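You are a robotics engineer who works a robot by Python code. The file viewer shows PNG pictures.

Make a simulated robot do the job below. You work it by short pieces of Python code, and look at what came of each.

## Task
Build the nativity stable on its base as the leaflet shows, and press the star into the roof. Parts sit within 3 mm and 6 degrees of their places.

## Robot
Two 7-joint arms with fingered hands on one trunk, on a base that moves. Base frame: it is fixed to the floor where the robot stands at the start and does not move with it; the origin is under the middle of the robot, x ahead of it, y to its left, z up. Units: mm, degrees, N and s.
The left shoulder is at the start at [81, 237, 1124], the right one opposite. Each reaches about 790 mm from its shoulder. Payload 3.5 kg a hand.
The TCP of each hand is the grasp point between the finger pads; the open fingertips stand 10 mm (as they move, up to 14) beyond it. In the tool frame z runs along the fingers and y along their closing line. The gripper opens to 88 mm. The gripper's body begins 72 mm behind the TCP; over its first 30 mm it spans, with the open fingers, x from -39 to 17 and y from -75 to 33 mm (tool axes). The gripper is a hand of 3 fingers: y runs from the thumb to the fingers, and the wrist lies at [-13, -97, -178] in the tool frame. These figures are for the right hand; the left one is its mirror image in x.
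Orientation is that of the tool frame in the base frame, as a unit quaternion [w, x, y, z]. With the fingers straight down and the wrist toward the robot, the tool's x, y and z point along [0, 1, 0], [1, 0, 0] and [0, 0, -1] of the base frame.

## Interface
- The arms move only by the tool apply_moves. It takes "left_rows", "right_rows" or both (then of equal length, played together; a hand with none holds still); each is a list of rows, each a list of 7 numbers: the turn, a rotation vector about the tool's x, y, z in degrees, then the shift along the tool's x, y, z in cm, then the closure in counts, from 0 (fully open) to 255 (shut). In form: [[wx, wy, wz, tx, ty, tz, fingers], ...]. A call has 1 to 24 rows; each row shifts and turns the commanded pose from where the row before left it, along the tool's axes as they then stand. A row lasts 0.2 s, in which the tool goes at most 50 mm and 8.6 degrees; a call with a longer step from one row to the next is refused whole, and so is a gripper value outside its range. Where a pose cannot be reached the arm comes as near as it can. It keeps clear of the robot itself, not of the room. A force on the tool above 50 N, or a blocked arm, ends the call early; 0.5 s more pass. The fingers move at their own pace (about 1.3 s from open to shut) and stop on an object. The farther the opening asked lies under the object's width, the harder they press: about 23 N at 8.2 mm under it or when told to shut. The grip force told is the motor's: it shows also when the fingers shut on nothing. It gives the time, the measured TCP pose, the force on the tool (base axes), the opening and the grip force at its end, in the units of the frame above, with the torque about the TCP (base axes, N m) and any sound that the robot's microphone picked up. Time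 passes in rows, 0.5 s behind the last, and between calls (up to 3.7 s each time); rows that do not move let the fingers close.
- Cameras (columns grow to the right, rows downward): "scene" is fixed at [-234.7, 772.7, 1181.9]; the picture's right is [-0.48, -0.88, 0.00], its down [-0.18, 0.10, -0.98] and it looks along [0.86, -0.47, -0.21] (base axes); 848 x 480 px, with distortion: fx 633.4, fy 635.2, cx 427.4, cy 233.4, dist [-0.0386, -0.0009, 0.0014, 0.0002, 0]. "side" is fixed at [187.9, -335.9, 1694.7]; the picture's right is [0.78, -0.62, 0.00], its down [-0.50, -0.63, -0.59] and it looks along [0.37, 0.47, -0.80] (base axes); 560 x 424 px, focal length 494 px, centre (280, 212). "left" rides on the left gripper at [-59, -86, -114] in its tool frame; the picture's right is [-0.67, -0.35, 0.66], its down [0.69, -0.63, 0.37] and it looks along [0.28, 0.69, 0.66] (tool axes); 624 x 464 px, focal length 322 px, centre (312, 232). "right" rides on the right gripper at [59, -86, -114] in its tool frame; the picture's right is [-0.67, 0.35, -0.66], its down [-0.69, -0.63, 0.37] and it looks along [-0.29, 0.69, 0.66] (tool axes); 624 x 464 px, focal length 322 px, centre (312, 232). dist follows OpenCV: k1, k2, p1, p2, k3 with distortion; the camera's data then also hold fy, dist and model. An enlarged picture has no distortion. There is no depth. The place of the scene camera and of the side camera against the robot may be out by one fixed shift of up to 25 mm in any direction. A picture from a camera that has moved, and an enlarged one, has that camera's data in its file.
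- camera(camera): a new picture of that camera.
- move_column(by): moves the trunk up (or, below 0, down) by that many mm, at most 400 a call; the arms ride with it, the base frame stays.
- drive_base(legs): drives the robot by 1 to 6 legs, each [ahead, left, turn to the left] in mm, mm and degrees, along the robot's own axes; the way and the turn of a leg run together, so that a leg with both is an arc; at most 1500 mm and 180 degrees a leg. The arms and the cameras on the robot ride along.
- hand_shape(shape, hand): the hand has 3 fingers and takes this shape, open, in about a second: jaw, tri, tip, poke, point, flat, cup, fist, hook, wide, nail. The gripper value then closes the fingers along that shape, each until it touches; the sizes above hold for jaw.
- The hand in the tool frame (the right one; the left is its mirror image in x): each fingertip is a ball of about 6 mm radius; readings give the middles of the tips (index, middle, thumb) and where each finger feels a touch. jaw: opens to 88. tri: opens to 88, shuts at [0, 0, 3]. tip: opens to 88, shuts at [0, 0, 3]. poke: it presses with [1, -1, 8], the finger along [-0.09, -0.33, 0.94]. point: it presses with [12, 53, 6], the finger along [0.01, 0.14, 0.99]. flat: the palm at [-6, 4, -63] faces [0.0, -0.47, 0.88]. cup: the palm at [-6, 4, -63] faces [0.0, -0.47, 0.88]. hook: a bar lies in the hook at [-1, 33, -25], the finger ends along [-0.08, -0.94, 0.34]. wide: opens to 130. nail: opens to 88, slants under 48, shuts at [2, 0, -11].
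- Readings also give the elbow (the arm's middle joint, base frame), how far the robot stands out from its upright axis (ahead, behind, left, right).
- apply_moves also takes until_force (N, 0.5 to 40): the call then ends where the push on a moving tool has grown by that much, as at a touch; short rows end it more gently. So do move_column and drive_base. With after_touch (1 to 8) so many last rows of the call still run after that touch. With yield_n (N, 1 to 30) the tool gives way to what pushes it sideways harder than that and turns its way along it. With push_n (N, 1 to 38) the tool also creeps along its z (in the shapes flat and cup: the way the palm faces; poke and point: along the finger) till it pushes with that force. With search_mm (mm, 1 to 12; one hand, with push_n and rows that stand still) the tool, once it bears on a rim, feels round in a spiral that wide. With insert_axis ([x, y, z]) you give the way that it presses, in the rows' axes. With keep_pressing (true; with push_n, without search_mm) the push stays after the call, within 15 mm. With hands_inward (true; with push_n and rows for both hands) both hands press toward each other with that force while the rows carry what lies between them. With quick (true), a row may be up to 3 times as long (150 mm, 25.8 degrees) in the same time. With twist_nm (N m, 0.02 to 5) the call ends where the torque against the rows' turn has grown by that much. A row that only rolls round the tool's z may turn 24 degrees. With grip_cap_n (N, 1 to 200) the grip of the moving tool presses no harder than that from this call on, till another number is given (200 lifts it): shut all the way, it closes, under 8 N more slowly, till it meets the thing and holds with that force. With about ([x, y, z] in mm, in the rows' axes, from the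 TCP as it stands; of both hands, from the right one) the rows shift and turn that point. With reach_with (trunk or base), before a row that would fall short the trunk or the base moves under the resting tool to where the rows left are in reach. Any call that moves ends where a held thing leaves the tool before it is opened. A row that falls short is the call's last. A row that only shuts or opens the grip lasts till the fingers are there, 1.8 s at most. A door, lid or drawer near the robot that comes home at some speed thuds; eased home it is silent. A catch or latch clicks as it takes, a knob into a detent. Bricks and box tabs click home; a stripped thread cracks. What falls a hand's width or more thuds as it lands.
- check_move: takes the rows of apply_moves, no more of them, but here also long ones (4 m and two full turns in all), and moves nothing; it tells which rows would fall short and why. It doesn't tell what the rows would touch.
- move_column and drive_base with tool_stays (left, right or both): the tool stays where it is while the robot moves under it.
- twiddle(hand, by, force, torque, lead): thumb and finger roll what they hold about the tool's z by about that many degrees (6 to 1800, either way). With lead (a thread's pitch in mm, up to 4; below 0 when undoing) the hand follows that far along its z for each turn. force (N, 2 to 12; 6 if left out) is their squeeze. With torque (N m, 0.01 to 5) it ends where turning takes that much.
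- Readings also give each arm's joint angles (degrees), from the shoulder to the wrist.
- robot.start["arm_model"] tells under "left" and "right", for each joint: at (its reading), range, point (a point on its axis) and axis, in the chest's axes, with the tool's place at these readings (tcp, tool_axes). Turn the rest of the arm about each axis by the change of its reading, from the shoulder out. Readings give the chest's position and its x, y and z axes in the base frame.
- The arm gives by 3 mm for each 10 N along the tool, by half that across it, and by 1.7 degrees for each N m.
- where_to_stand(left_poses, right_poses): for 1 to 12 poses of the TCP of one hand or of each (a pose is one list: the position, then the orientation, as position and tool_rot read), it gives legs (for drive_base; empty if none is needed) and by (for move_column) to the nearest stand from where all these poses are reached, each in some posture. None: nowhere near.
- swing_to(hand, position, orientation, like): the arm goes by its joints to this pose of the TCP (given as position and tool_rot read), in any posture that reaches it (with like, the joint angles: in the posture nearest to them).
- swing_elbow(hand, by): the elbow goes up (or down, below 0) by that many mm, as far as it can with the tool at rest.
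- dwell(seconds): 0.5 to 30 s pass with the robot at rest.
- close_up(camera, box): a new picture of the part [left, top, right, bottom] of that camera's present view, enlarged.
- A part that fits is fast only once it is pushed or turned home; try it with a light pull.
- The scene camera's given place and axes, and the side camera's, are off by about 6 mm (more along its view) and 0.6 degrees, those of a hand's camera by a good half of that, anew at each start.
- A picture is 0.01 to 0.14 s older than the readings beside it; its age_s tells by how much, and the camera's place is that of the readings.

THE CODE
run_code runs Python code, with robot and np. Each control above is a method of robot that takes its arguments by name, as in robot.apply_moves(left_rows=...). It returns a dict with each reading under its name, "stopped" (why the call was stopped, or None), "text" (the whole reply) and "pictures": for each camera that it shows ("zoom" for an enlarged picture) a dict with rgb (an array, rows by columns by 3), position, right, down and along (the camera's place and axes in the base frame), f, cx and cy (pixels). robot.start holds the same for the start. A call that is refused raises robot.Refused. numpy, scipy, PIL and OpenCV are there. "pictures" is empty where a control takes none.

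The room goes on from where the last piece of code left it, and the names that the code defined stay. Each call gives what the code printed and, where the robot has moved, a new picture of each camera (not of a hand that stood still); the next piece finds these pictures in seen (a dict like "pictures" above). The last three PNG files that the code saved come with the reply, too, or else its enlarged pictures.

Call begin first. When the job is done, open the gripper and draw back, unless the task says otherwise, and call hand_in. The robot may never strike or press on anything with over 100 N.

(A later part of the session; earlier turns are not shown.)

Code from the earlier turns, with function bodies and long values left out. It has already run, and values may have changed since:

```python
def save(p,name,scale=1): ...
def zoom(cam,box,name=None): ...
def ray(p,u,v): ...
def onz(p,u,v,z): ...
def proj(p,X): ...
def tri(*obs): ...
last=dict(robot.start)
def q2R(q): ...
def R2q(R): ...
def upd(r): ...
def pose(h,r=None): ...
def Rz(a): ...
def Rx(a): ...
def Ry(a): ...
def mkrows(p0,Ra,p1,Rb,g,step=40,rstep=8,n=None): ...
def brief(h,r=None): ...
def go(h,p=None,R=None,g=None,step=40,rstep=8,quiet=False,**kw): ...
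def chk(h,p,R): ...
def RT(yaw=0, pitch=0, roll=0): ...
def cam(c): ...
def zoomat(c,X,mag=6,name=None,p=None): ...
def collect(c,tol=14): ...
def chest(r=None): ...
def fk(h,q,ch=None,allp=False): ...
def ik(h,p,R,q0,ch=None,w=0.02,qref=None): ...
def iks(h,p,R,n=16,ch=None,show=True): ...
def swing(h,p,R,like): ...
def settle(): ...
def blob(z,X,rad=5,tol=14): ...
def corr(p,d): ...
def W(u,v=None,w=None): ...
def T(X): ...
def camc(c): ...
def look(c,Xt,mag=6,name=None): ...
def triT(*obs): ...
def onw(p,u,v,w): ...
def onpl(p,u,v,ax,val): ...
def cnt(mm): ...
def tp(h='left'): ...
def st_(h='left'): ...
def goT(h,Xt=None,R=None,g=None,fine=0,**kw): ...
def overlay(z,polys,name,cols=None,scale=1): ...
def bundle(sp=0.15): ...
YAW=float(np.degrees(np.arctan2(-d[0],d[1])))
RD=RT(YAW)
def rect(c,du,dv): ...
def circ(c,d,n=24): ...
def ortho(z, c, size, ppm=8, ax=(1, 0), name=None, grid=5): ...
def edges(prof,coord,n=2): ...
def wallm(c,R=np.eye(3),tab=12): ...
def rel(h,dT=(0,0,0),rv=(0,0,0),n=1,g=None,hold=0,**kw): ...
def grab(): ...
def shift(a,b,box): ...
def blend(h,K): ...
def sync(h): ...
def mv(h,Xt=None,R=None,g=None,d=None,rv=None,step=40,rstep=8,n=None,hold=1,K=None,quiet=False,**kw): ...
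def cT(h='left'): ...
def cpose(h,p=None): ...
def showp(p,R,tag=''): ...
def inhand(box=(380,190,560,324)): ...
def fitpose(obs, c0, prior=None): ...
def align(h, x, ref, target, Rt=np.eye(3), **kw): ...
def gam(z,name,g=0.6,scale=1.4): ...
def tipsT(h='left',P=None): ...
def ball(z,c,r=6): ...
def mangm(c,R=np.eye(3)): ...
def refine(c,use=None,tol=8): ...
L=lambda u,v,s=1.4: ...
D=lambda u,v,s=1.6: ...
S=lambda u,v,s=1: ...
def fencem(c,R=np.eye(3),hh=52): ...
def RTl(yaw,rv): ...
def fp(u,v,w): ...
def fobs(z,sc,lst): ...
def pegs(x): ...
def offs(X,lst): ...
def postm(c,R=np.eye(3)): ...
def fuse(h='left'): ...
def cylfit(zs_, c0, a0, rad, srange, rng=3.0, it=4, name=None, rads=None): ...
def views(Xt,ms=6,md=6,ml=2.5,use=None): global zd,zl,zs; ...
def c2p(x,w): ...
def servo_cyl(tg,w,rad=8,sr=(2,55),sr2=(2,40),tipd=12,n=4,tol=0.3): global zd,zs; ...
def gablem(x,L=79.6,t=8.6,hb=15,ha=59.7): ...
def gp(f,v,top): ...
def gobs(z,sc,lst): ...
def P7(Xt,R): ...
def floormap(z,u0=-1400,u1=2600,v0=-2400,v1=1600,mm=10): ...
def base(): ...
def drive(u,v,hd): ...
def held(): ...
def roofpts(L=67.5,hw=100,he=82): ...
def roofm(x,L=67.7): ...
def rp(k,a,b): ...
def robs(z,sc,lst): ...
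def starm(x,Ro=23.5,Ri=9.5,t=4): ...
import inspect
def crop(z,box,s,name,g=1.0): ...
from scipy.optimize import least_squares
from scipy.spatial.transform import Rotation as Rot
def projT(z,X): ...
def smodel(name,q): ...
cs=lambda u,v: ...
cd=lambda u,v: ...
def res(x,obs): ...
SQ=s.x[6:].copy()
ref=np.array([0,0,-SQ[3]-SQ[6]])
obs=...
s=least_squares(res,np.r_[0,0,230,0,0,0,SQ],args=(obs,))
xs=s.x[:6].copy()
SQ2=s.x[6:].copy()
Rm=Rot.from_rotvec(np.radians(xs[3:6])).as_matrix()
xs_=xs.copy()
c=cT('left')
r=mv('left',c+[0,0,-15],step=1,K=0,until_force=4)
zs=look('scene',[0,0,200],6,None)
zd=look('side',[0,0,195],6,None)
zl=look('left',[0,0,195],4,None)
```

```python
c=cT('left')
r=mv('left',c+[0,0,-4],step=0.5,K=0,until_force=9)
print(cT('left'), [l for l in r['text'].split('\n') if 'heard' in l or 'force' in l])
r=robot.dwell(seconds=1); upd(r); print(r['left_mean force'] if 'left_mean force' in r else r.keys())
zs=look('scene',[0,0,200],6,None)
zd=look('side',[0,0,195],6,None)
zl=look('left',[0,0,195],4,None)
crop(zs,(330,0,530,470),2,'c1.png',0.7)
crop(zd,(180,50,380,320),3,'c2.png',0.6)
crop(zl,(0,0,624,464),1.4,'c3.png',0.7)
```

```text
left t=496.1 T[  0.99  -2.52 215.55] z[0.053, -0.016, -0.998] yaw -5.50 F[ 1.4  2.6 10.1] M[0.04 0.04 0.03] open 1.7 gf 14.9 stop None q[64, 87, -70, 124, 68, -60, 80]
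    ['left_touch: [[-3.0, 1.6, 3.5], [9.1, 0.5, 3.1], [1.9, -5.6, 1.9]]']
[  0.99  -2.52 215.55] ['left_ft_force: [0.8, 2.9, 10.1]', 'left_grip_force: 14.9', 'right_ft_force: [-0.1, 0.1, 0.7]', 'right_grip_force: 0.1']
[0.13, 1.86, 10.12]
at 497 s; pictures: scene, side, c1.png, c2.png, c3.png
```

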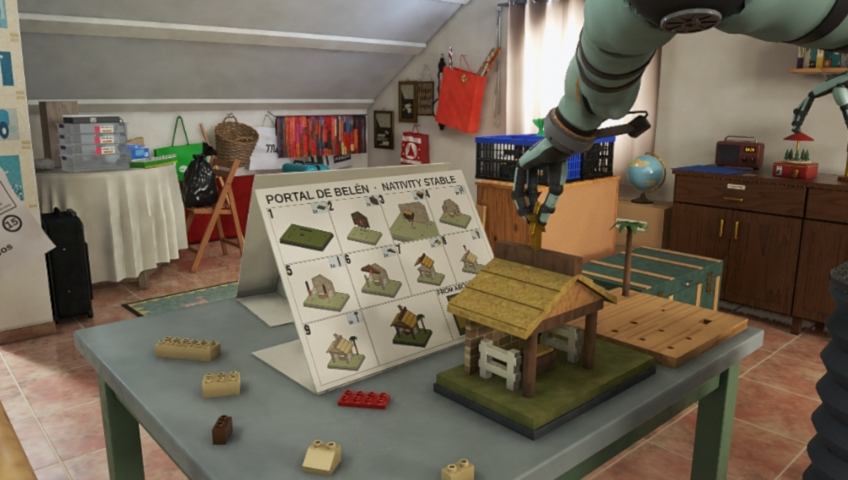

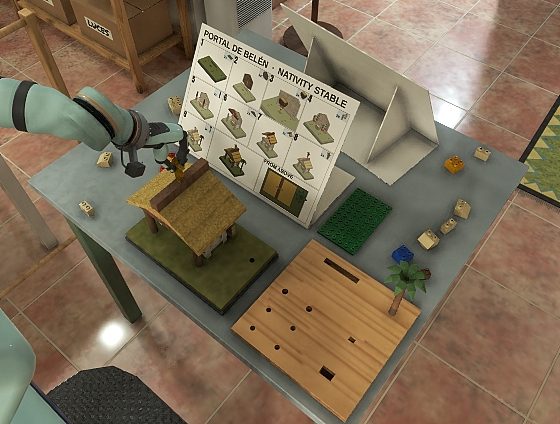

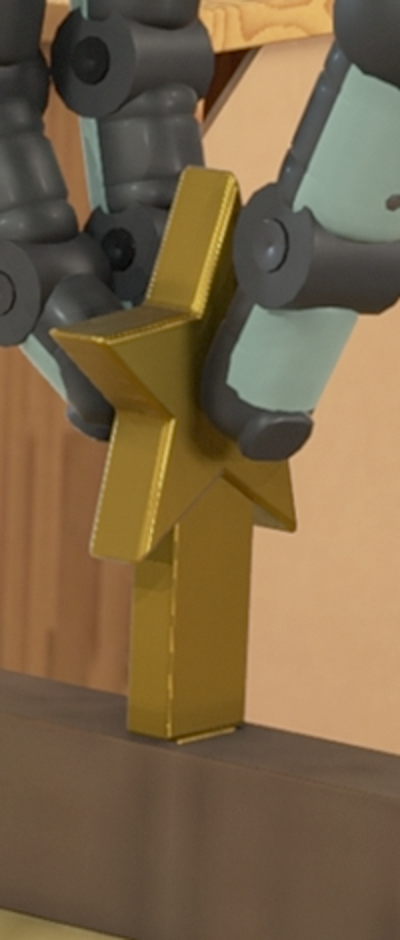

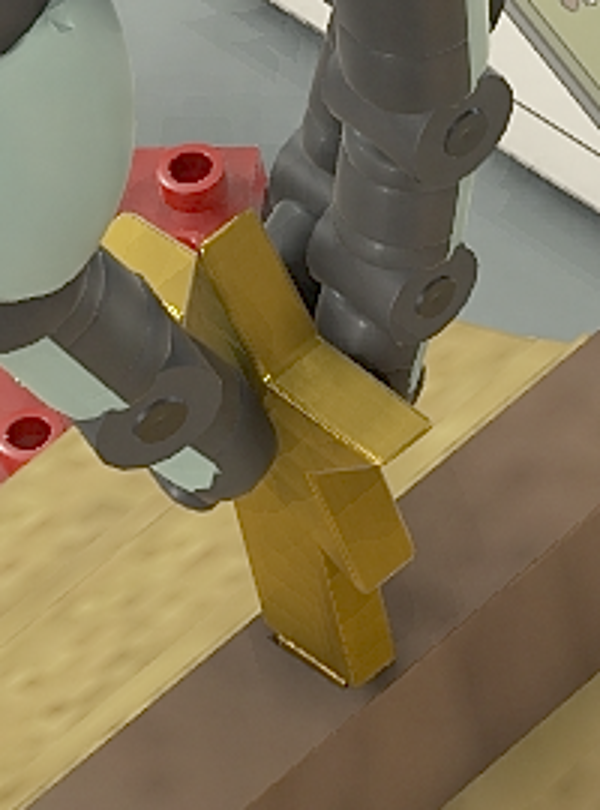

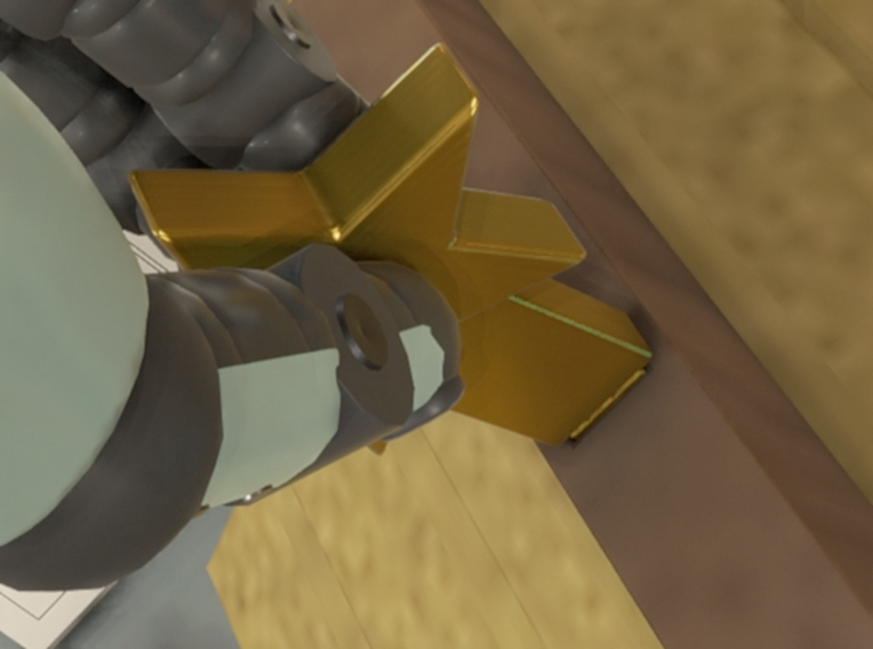

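```python
print(triT((zs,*cs(170,738)),(zd,*cd(262,627))), triT((zs,*cs(245,725)),(zd,*cd(355,688))))
print(r.keys())
def rawz(dz,n=1,hold=4,**kw):
    # move along base z by dz via tool rows (keeps the robot's own commanded pose)
    P,Rc=cpose('left') if False else (None,None)
    q=last['left_tool_rot']; Rm=Rot.from_quat([q[1],q[2],q[3],q[0]]).as_matrix()
    t=Rm.T@np.array([0,0,dz/n])/10
    rows=[[0,0,0,*t,255]]*n+[[0,0,0,0,0,0,255]]*hold
    r=robot.apply_moves(left_rows=rows,**kw); upd(r)
    print('dz',dz,np.round(T(np.array(r['left_position'])),2),r.get('left_mean force'),r['stopped'],[l for l in r['text'].split('\n') if 'heard' in l])
    return r
print(type(last), list(last.keys())[:8])
z0=look('scene',[0,0,150],4,None)
for dz in [1.5,1,1]:
    r=rawz(dz,n=2)
z1=look('scene',[0,0,150],4,None)
```

```text
(array([ -4.55,   6.27, 172.55]), [0.1, 0.1]) (array([ -4.32,  -7.02, 172.12]), [0.1, 0.1])
dict_keys(['stopped', 'text', 'clock', 'left_position', 'left_tool_rot', 'left_ft_force', 'left_mean force', 'left_ft_torque', 'left_opening', 'left_grip_force', 'left_shape', 'left_fingertips', 'left_touch', 'left_joint angles', 'left_elbow', 'right_position', 'right_tool_rot', 'right_ft_force', 'right_mean force', 'right_ft_torque', 'right_opening', 'right_grip_force', 'right_shape', 'right_fingertips', 'right_joint angles', 'right_elbow', 'trunk travel left (down, up)', 'robot x, y, heading', 'stands out', 'chest position', 'chest axes', 'pictures'])
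<class 'dict'> ['stopped', 'text', 'clock', 'left_position', 'left_tool_rot', 'left_ft_force', 'left_ft_torque', 'left_opening']
dz 1.5 [  2.16  -2.37 216.65] [-0.67, 1.66, 8.58] None []
dz 1 [  2.11  -2.57 216.75] [-0.21, 0.3, 6.42] None []
dz 1 [  1.99  -2.64 217.05] [-0.25, 0.5, 3.63] None []
at 501 s; pictures: scene, side, 1076_zoom.png, 1081_zoom.png
```

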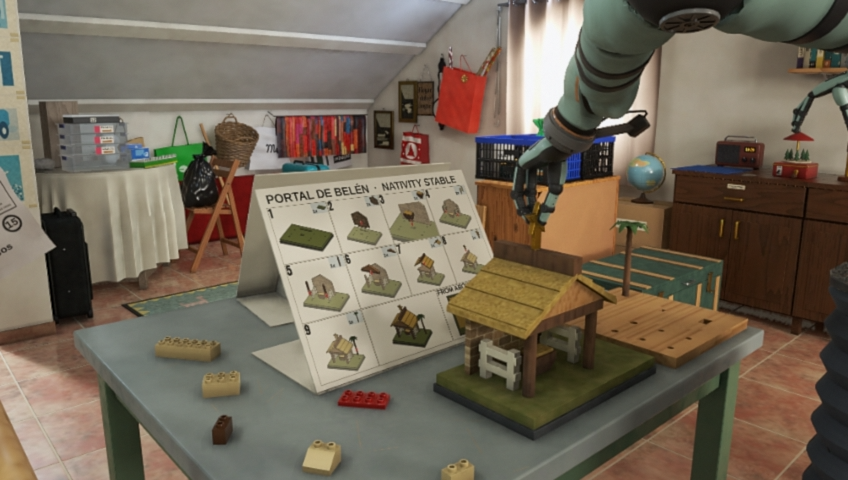

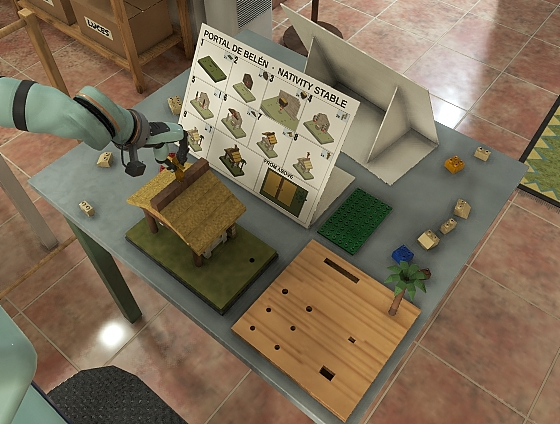

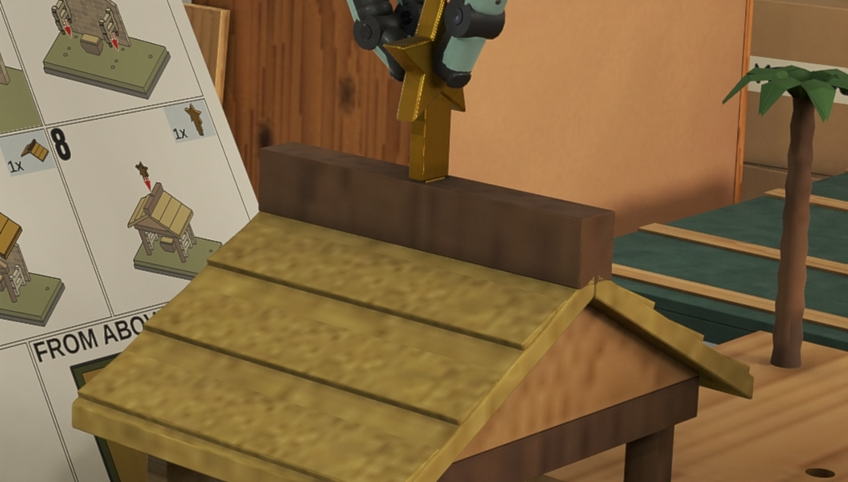

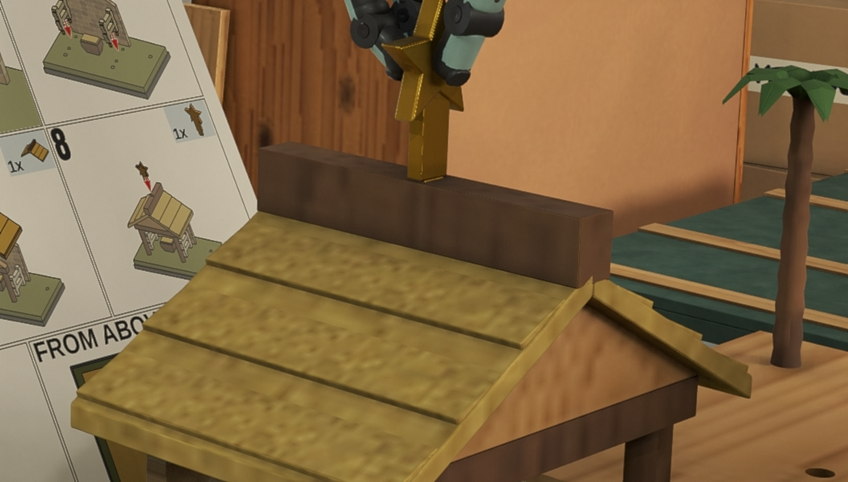

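```python
for dz in [1.0,0.7,0.6]:
    r=rawz(dz,n=2)
z2=look('scene',[0,0,150],4,'z2.png')
zs=look('scene',[0,0,200],6,None)
crop(zs,(330,0,530,470),2,'c1.png',0.7)
```

```text
dz 1.0 [  2.25  -2.4  217.15] [-0.55, -0.17, 2.34] None []
dz 0.7 [  1.73  -2.89 215.65] [0.18, 0.78, 1.56] None []
dz 0.6 [  2.13  -2.47 215.95] [-0.27, -0.31, -1.29] None []
at 505 s; pictures: scene, side, z2.png, c1.png
```

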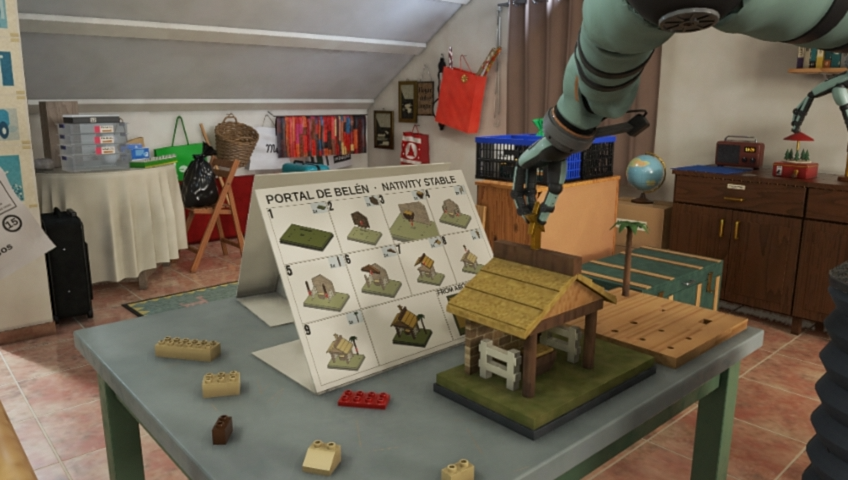

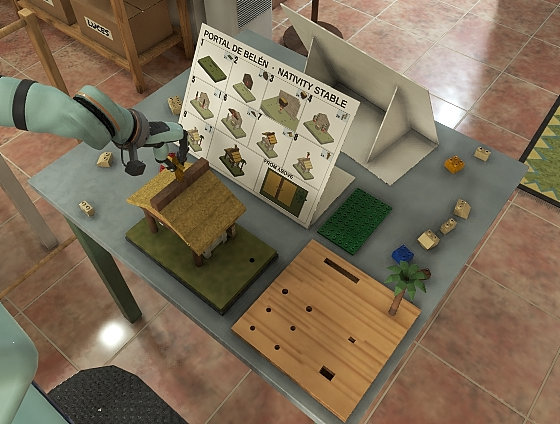

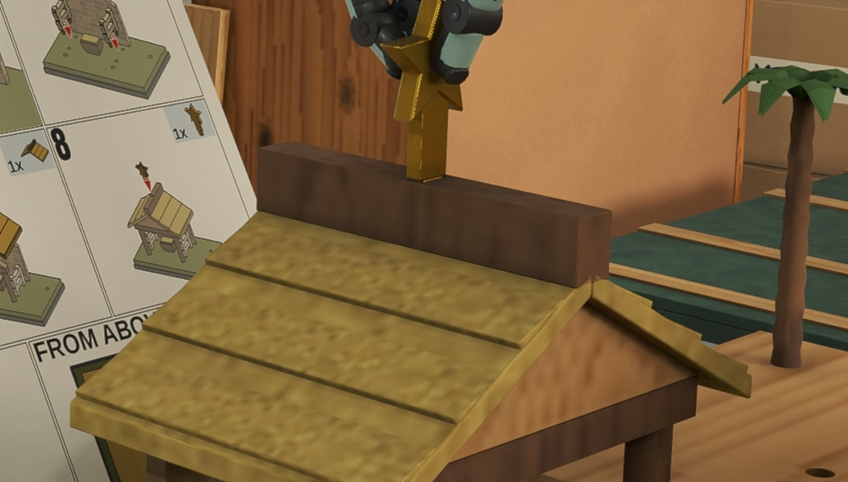

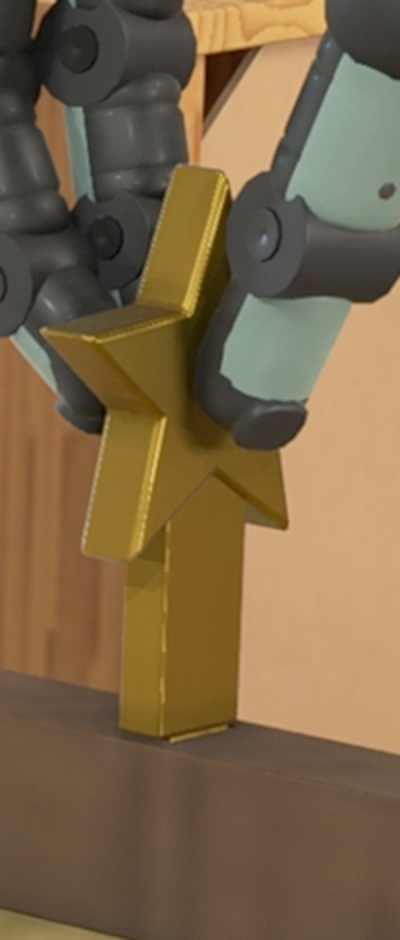

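```python
q=last['left_tool_rot']; Rm=Rot.from_quat([q[1],q[2],q[3],q[0]]).as_matrix()
dT=np.array([-0.5,0,-1.6]); dW=W(dT)-W(np.zeros(3)); t=Rm.T@dW/10/2
r=robot.apply_moves(left_rows=[[0,0,0,*t,255]]*2+[[0,0,0,0,0,0,255]]*4); upd(r); print(r['left_mean force'])
g=cnt(36)
r=robot.apply_moves(left_rows=[[0,0,0,0,0,0,g]]*4); upd(r); print(r['left_opening'],r['left_ft_force'],r.get('left_touch'))
sync('left'); c=cT('left'); print(c)
r=mv('left',c+[0,0,40],g=g,step=5,K=0,until_force=4)
r=mv('left',[-10,0,320],R=RD,step=20)
zs=look('scene',[0,0,150],3.5,None)
zd=look('side',[0,0,150],4,None)
pl=starm([-0.3,-0.1,211.7,0,0,0],Ro=23.3,t=3.4)+roofm([0,0,171.5,0,0,0])
overlay(zs,pl,'o1.png'); overlay(zd,pl,'o2.png',scale=1.6)
```

```text
[0.72, 0.22, 2.71]
35.4 [-0.5, 0.2, 0.1] None
[  0.24  -1.32 214.55]
left t=510.6 T[ -0.03  -2.08 255.65] z[0.048, -0.019, -0.999] yaw -5.50 F[ 0.5 -0.  -0.3] M[0.   0.   0.01] open 35.4 gf 0.2 stop None q[68, 90, -68, 125, 77, -63, 77]
left t=512.0 T[-10.21  -1.7  322.15] z[0.003, 0.002, -1.0] yaw -0.15 F[-1.4  0.1  0.4] M[-0.03 -0.01  0.05] open 35.4 gf 0.0 stop None q[78, 92, -65, 126, 94, -78, 82]
at 512 s; pictures: scene, left, side, o1.png, o2.png
```

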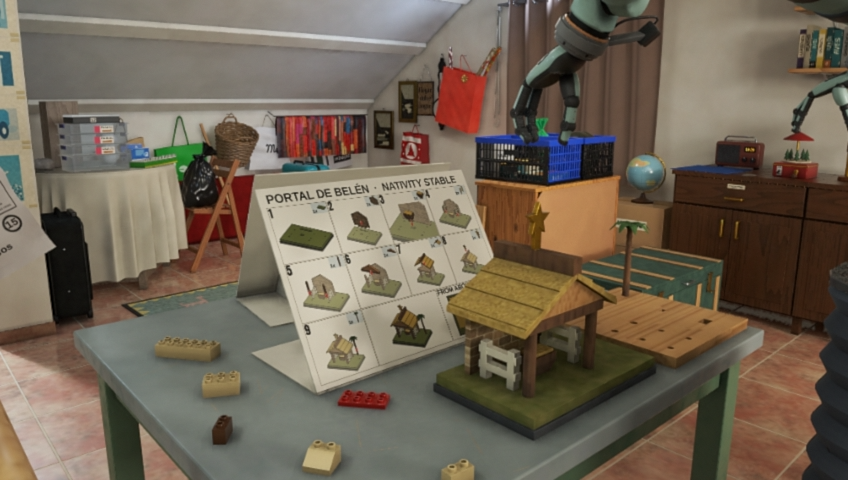

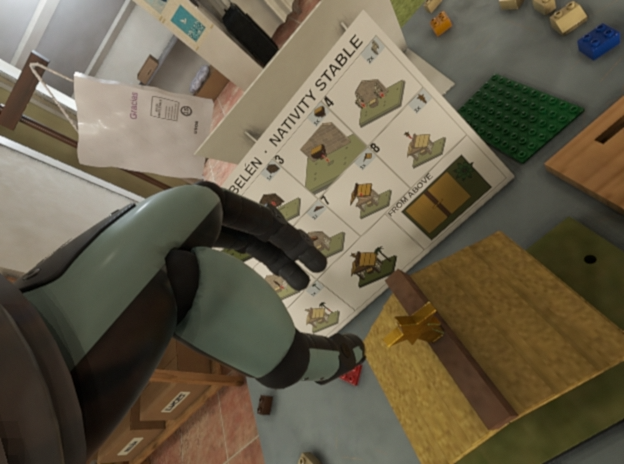

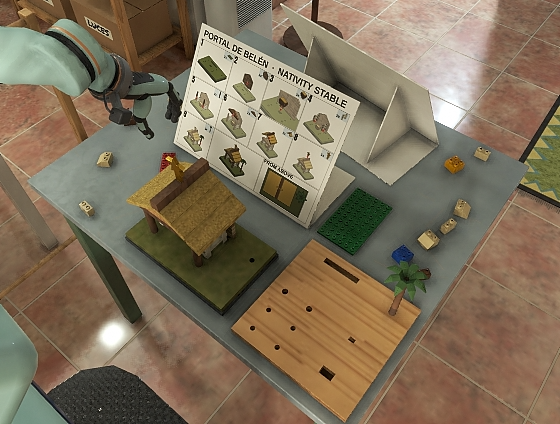

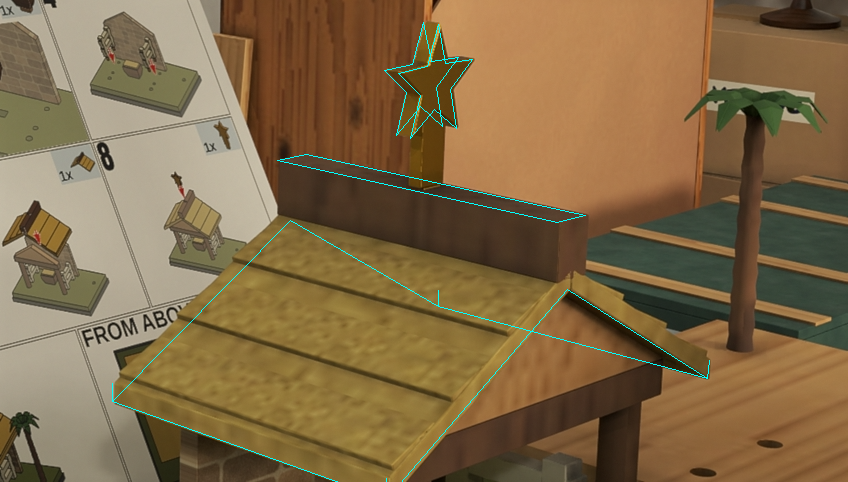

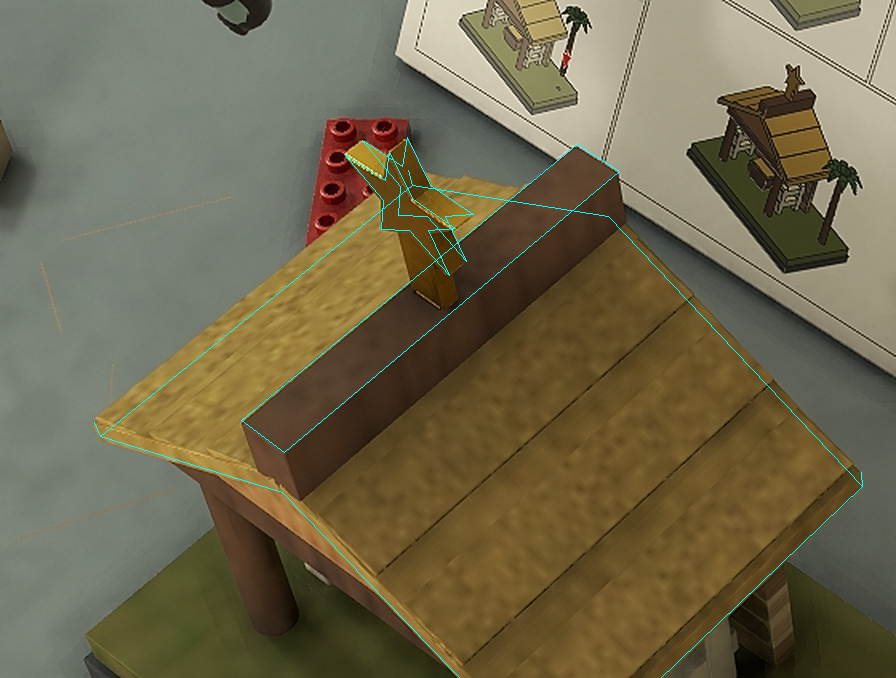

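```python
zd=look('side',[110,-425,70],5,None); save(zd,'zd.png',1.6)
zs=look('scene',[110,-425,65],5,'zs.png')
zl=zoom('left',[390,140,500,250],'zl.png')
```

```text
at 512 s; pictures: zd.png, zs.png, zl.png
```

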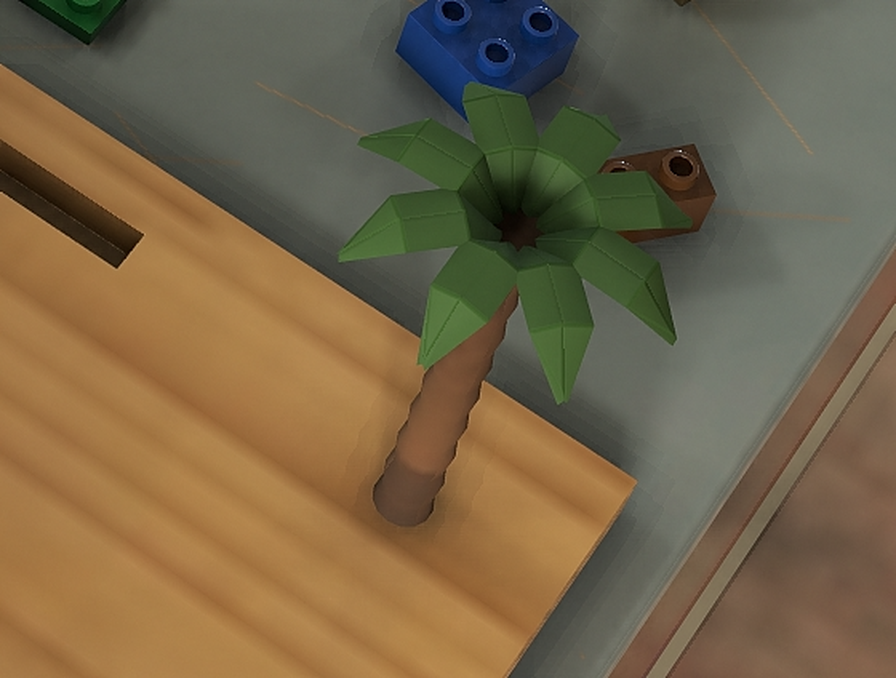

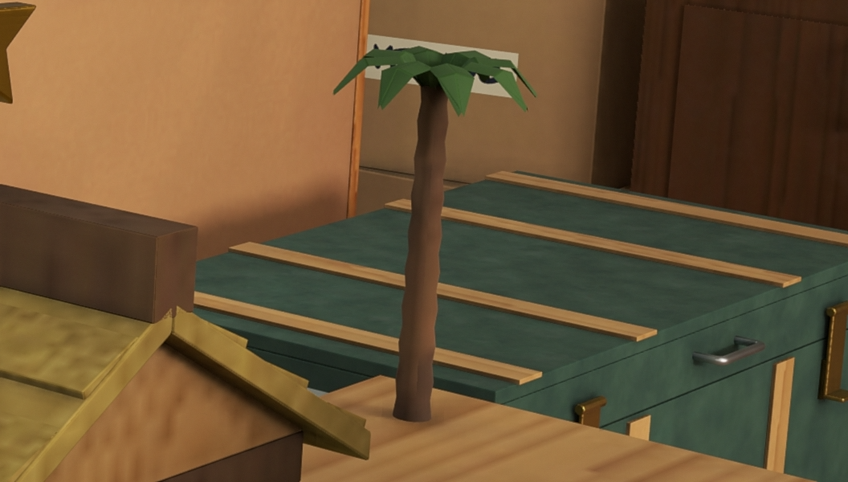

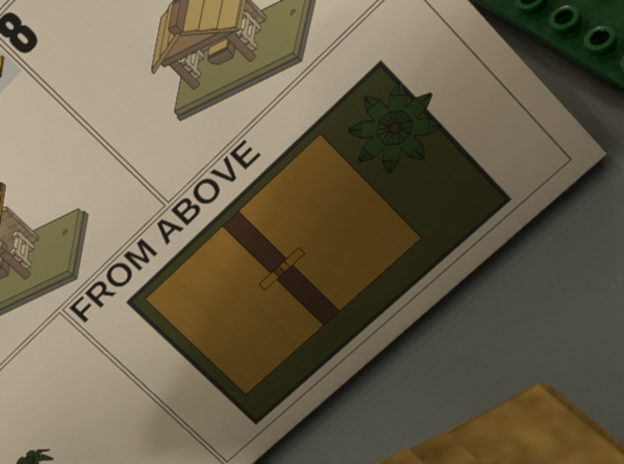

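```python
tips=[(339,260),(421,366),(563,404),(675,344),(692,226),(358,142)]
P=np.array([onw(zd,u/1.6,v/1.6,118) for u,v in tips]); 
# circle fit
A=np.c_[2*P[:,:2],np.ones(len(P))]; b=(P[:,:2]**2).sum(1); sol=np.linalg.lstsq(A,b,rcond=None)[0]; c=sol[:2]; print(c,np.sqrt(sol[2]+c@c))
print(np.round(np.degrees(np.arctan2(P[:,1]-c[1],P[:,0]-c[0])),1))
print(triT((zs,412,414),(zd,404/1.6,499/1.6)), triT((zs,433,88),(zd,520/1.6,232/1.6)))
print(triT((zs,462,116),(zd,339/1.6,260/1.6)),triT((zs,527,110),(zd,421/1.6,366/1.6)))
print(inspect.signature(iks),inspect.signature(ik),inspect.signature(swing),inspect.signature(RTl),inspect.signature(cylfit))
print(iks('right',W(np.array([110,-425,200.])),RD,20))
print(robot.start['arm_model']['right'])
```

```text
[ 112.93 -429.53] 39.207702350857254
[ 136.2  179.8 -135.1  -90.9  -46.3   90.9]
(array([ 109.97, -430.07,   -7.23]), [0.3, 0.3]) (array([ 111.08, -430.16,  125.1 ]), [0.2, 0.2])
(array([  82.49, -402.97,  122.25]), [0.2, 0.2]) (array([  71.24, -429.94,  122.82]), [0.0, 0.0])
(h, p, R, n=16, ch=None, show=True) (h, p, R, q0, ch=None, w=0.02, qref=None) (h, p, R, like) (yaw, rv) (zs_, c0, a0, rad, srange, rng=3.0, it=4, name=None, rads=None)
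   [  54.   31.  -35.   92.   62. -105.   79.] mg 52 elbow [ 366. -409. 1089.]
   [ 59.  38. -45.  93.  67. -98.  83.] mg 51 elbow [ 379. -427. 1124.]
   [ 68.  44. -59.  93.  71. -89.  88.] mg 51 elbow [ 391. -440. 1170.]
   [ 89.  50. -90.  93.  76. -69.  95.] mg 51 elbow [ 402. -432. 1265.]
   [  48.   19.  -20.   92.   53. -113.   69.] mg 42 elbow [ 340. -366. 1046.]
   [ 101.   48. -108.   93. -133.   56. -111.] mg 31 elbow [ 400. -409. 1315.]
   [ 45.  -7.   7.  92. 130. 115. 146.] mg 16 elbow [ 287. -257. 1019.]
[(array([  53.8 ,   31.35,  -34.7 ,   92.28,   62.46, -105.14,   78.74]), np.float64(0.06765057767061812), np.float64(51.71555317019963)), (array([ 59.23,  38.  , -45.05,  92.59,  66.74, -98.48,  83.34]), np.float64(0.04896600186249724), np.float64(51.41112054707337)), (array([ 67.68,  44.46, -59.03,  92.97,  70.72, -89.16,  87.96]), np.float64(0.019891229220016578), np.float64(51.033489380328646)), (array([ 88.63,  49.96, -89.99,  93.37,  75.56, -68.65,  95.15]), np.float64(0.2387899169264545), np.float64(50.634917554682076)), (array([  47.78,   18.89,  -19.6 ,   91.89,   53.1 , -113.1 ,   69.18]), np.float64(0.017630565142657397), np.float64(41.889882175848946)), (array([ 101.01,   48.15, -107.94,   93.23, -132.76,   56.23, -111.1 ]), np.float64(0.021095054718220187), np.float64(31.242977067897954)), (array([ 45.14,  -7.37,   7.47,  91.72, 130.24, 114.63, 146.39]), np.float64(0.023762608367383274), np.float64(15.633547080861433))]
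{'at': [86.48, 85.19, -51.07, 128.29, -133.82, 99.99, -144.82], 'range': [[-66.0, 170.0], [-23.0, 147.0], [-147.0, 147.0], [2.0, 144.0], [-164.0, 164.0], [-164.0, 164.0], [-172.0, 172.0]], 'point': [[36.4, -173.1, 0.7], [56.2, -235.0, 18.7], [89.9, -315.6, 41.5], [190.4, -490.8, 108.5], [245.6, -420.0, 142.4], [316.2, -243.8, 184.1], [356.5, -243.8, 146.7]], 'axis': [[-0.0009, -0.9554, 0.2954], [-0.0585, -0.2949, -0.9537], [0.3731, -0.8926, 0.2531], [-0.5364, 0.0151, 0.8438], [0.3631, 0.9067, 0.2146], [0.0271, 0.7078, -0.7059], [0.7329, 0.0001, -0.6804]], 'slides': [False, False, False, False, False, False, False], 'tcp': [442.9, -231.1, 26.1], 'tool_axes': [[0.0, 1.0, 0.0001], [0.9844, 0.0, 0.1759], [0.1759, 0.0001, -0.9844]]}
at 512 s; pictures: none, as the robot has not moved
```

```python
def Rside(psi,phi,h='right'):
    ps=np.radians(psi+YAW); ph=np.radians(phi)
    z=np.array([np.cos(ps)*np.cos(ph),np.sin(ps)*np.cos(ph),-np.sin(ph)])
    up=np.array([np.cos(ps)*np.sin(ph),np.sin(ps)*np.sin(ph),np.cos(ph)])
    x=up if h=='right' else -up
    y=np.cross(z,x)
    return np.c_[x,y,z]
print(type(RD), np.round(RD if isinstance(RD,np.ndarray) else RD.as_matrix(),2))
for psi in [30,45,60,75,90]:
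  for phi in [15,30]:
    R=Rside(psi,phi)
    out=[]
    for X in [[110,-430,60],[25,-145,68]]:
        s=iks('right',W(np.array(X,float)),R,12,show=False)
        out.append((np.round(s[0][0]).astype(int).tolist(),round(s[0][2])) if s else None)
    print(psi,phi,out)
```

```text
<class 'numpy.ndarray'> [[-0.22  0.97  0.  ]
 [ 0.97  0.22  0.  ]
 [ 0.    0.   -1.  ]]
30 15 [([58, 34, -99, 81, 2, -89, -127], 45), ([57, -14, -93, 47, 11, -103, -132], 9)]
30 30 [([70, 35, -107, 87, 23, -87, -136], 36), ([68, -12, -98, 55, 38, -106, -139], 11)]
45 15 [([58, 40, -100, 82, -17, -70, -128], 44), ([61, -3, -100, 63, 7, -93, -134], 20)]
45 30 [([71, 41, -112, 88, 5, -69, -139], 33), ([73, -2, -105, 69, 32, -94, -142], 21)]
60 15 [([54, 44, -94, 77, -46, -48, -124], 48), ([65, 5, -106, 70, -3, -78, -135], 28)]
60 30 [([19, 19, -19, 84, 26, -30, 84], 42), ([79, 4, -113, 76, 22, -77, -144], 27)]
75 15 [([41, 42, -67, 67, 50, 21, 82], 65), ([67, 11, -107, 71, -22, -59, -134], 34)]
75 30 [([32, 38, -43, 77, 64, -13, 61], 61), ([82, 8, -118, 77, 5, -59, -143], 29)]
90 15 [([52, 39, -83, 50, 20, 43, 109], 48), ([63, 15, -99, 66, -57, -34, -127], 38)]
90 30 [([59, 46, -90, 64, 30, 24, 105], 57), ([37, 8, -51, 73, 23, -25, 93], 31)]
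at 512 s; pictures: none, as the robot has not moved
```

```python
RP=Rside(55,10)
for X in [[10,-590,300],[70,-487,200],[70,-487,80],[110,-430,72],[110,-430,120],[25,-145,120],[25,-145,80]]:
    print(X); s=iks('right',W(np.array(X,float)),RP,14,show=True)
```

```text
[10, -590, 300]
   [  -1.   43.   10.  125. -142.   40. -105.] mg 19 elbow [ 147. -574. 1012.]
   [  2.  33.  15. 125.  66. -51.  87.] mg 19 elbow [ 147. -530.  978.]
   [ 12.   7.  31. 125.  74. -79.  74.] mg 19 elbow [ 171. -402.  938.]
   [ 45.  99. -72. 127. 121.  39.  32.] mg 17 elbow [ 225. -639. 1277.]
   [  49.   99.  -76.  127.  -40.  -39. -127.] mg 17 elbow [ 227. -638. 1280.]
   [ 95. -11. 129. 126. 118. 155.  88.] mg 9 elbow [ 348. -181. 1202.]
   [  77.  -20.  107.  127.   78. -145.   53.] mg 3 elbow [ 312. -177. 1116.]
[70, -487, 200]
   [  8.  21.  -5. 109.  38. -33.  86.] mg 35 elbow [ 168. -458.  950.]
   [  64.   69.  -98.  111.  -28.  -59. -129.] mg 33 elbow [ 340. -553. 1201.]
   [   8.   15.   -1.  109. -155.   36. -122.] mg 9 elbow [ 160. -434.  941.]
   [  98.  -21.  147.  110.   49. -113.   -4.] mg 0 elbow [ 309. -140. 1195.]
   [ 98. -21. 147. 110. 155. 113. 102.] mg 0 elbow [ 309. -140. 1195.]
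[70, -487, 80]
   [ 20.  44. -46.  89. 101.  25.  19.] mg 55 elbow [ 234. -531. 1015.]
   [  46.   55.  -89.   89.  -48.  -56. -121.] mg 51 elbow [ 323. -526. 1101.]
   [  8.  24. -16.  88.  49.  -4.  61.] mg 47 elbow [ 166. -468.  953.]
   [  37.   53.  -75.   89.  -54.  -47. -129.] mg 43 elbow [ 297. -536. 1075.]
   [   7.   23.  -15.   88. -127.    5. -129.] mg 37 elbow [ 165. -465.  951.]
   [  76.  -22.  138.   89.   57. -104.  -14.] mg 1 elbow [ 297. -173. 1101.]
   [ 80. -17. 147.  88. 164. 107.  93.] mg 0 elbow [ 318. -182. 1119.]
[110, -430, 72]
   [ 27.  34. -48.  78. 104.  25.  13.] mg 57 elbow [ 262. -472.  998.]
   [  53.   43.  -93.   79.  -41.  -56. -122.] mg 50 elbow [ 349. -466. 1089.]
   [ 15.  14. -16.  78.  37.  -4.  66.] mg 37 elbow [ 195. -408.  947.]
   [  15.   13.  -14.   78. -131.    5. -132.] mg 33 elbow [ 192. -403.  945.]
   [ 79. -23. 141.  78.  51. -89. -27.] mg 0 elbow [ 295. -163. 1112.]
[110, -430, 120]
   [  60.   49.  -97.   90.  -31.  -59. -125.] mg 47 elbow [ 365. -479. 1131.]
   [ 14.  14. -13.  88.  25. -15.  83.] mg 37 elbow [ 192. -411.  946.]
   [  13.    8.   -6.   88. -147.   19. -130.] mg 17 elbow [ 179. -383.  939.]
   [ 89. -23. 147.  88.  47. -93. -23.] mg 0 elbow [ 301. -147. 1152.]
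[25, -145, 120]
   [  69.    6. -103.   78.    4.  -90. -131.] mg 29 elbow [ 351. -257. 1095.]
   [ 40.   4. -69.  78. 113.  66. -24.] mg 27 elbow [ 268. -300.  989.]
   [ 17. -12. -40.  77. -58. -37. 162.] mg 10 elbow [ 155. -266.  951.]
[25, -145, 80]
   [  62.    3. -102.   68.   -6.  -84. -132.] mg 26 elbow [ 327. -257. 1060.]
   [ 38.   1. -70.  68. 108.  62. -15.] mg 24 elbow [ 256. -291.  983.]
   [ 13. -19. -30.  67. -85. -24. 172.] mg 0 elbow [ 127. -242.  957.]
at 512 s; pictures: none, as the robot has not moved
```

```python
r=swing('right',W(np.array([10,-590,300.])),RP,[49,99,-76,127,-40,-39,-127])
print(r['right_joint angles'], T(np.array(r['right_position'])), r['stopped'])
sync('right')
```

```text
right t 513.9 p [ 540.4 -327.2 1103.9] z [ 0.37  0.91 -0.17] yaw_y -22.3 F [0.6 0.1 0. ] T [0.   0.   0.04] open 87.9 gf 0.1 stop None
[46.5, 100.2, -73.0, 127.7, -39.8, -39.4, -127.0] [227.9, -636.8, 1282.3]
[46.5, 100.2, -73.0, 127.7, -39.8, -39.4, -127.0] [  10.04 -589.76  298.95] None
at 514 s; pictures: scene, right, side
```

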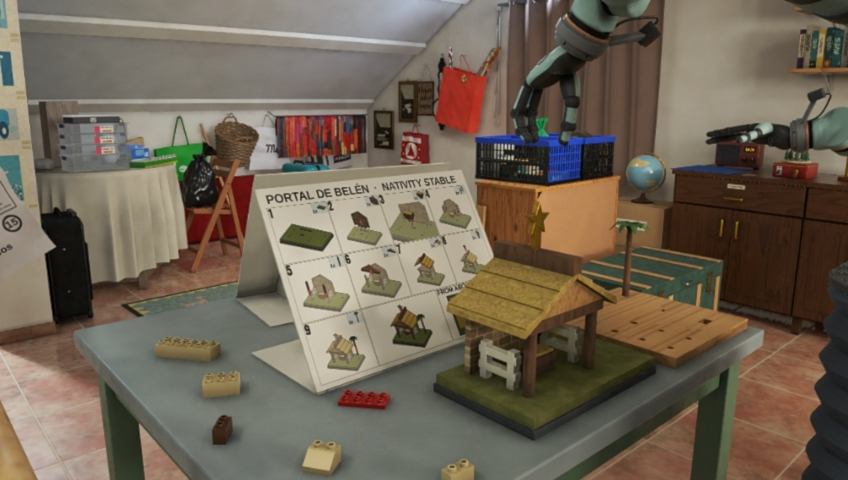

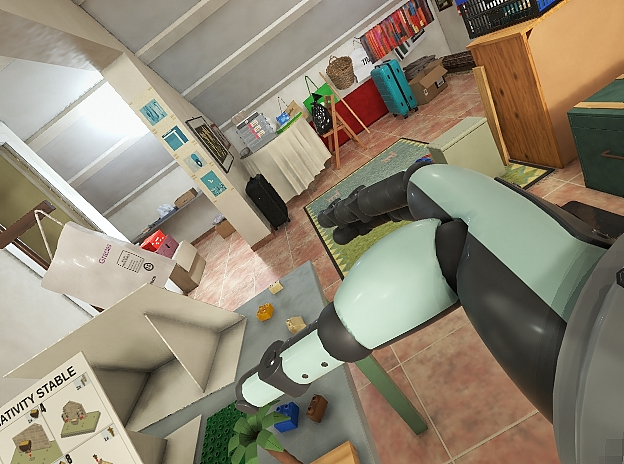

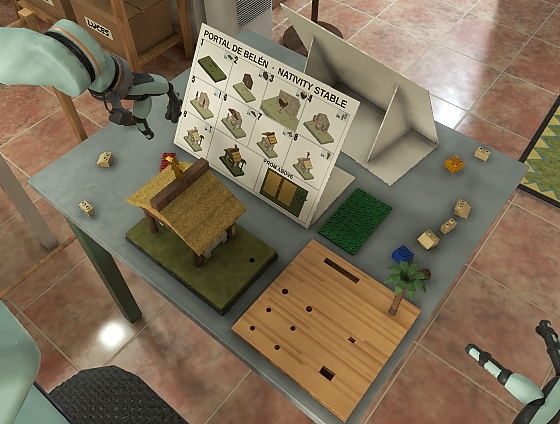

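```python
zT=np.array([np.cos(np.radians(55))*np.cos(np.radians(10)),np.sin(np.radians(55))*np.cos(np.radians(10)),-np.sin(np.radians(10))])
PG=np.array([110.3,-430.1,72])-2*zT
g=cnt(42)
r=mv('right',PG-100*zT+[0,0,60],R=RP,g=g,step=25)
r=mv('right',PG-70*zT,R=RP,g=g,step=12,until_force=5)
zs=look('scene',[100,-440,70],4,'zs.png')
zd=look('side',[100,-440,70],4,None); save(zd,'zd.png',1.6)
```

```text
right t=516.3 T[  52.61 -511.38  151.05] z[0.567, 0.806, -0.17] yaw -35.11 F[0.4 0.6 0.1] M[-0.02  0.04 -0.01] open 41.9 gf 0.1 stop None q[41, 68, -77, 107, -43, -49, -133]
right t=519.5 T[  68.86 -487.91   84.85] z[0.564, 0.808, -0.17] yaw -34.88 F[-0.4 -0.4 -0.7] M[-0.01 -0.01 -0.03] open 41.9 gf 0.1 stop None q[40, 56, -80, 92, -51, -50, -127]
at 520 s; pictures: scene, right, side, zs.png, zd.png
```

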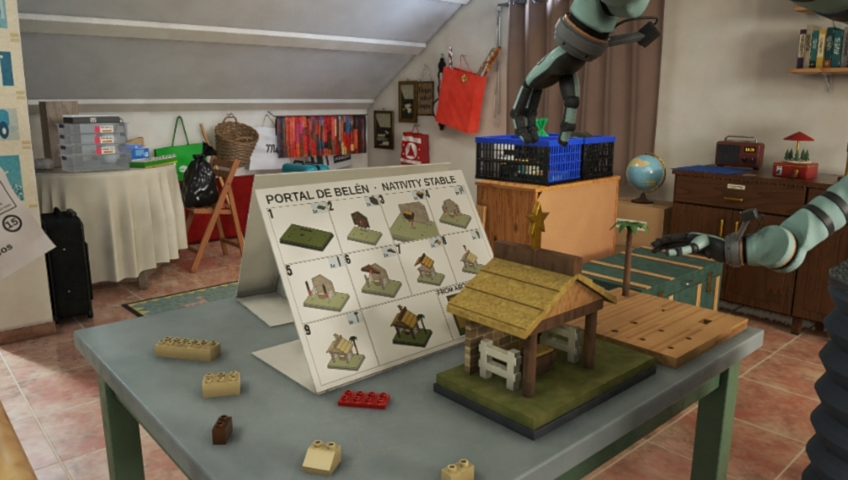

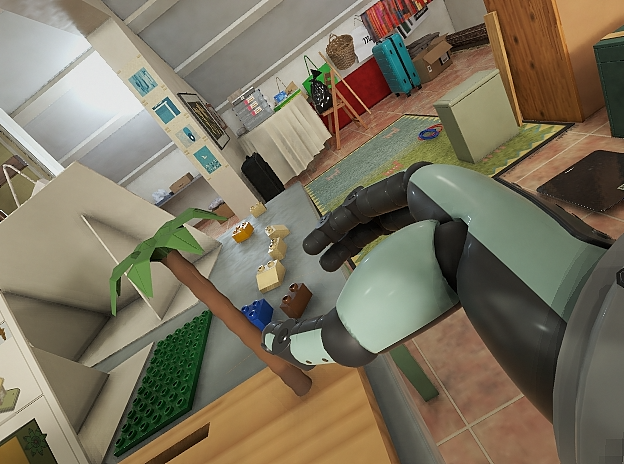

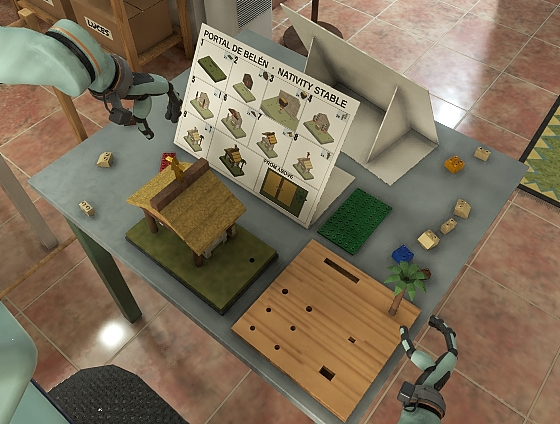

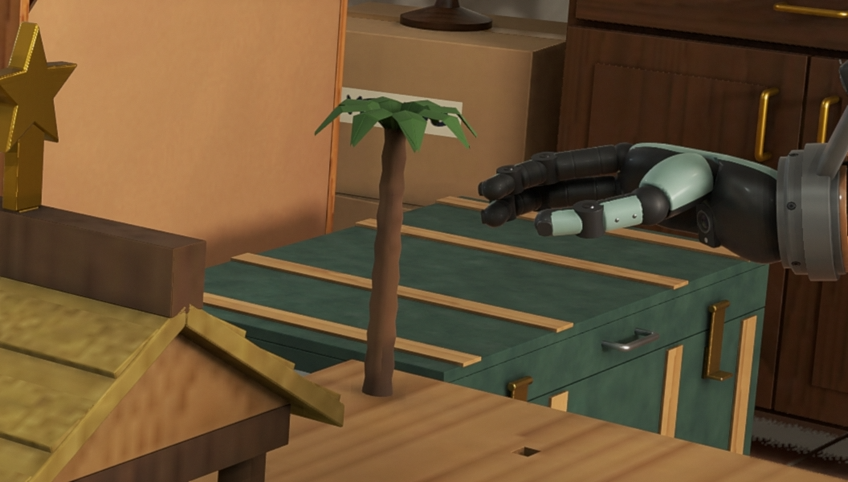

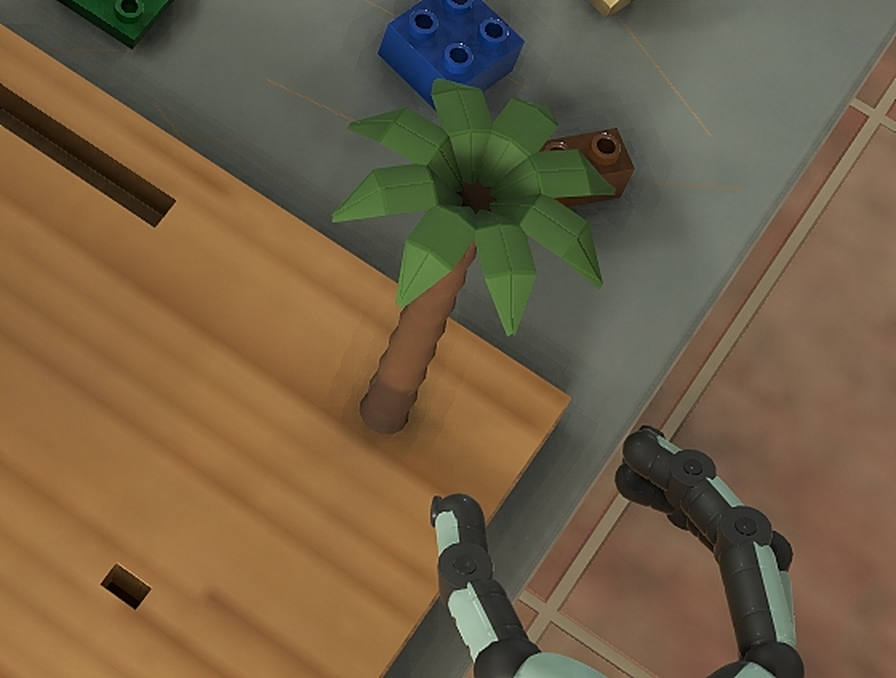

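```python
r=mv('right',PG-25*zT,R=RP,g=g,step=6,until_force=3,hold=2)
fuse('right')
tp=tipsT('right'); print(tp, cT('right'))
zs=look('scene',[105,-435,70],6,None)
zd=look('side',[105,-435,70],6,None)
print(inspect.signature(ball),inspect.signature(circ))
pl=[]
for p in tp: 
    b=ball(zs,p,6) if 'z' in list(inspect.signature(ball).parameters)[0] else ball(p,6)
    pl+= b if isinstance(b,list) else [b]
overlay(zs,pl,'o1.png')
pl=[]
for p in tp: 
    b=ball(zd,p,6) if 'z' in list(inspect.signature(ball).parameters)[0] else ball(p,6)
    pl+= b if isinstance(b,list) else [b]
overlay(zd,pl,'o2.png',scale=1.6)
```

```text
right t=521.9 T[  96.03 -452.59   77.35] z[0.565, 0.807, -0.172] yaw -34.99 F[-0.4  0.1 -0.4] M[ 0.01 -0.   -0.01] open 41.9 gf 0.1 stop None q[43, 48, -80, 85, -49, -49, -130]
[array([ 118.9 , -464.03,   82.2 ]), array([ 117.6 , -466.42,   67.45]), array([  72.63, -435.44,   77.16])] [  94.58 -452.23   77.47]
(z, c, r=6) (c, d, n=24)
at 522 s; pictures: scene, right, side, o1.png, o2.png
```

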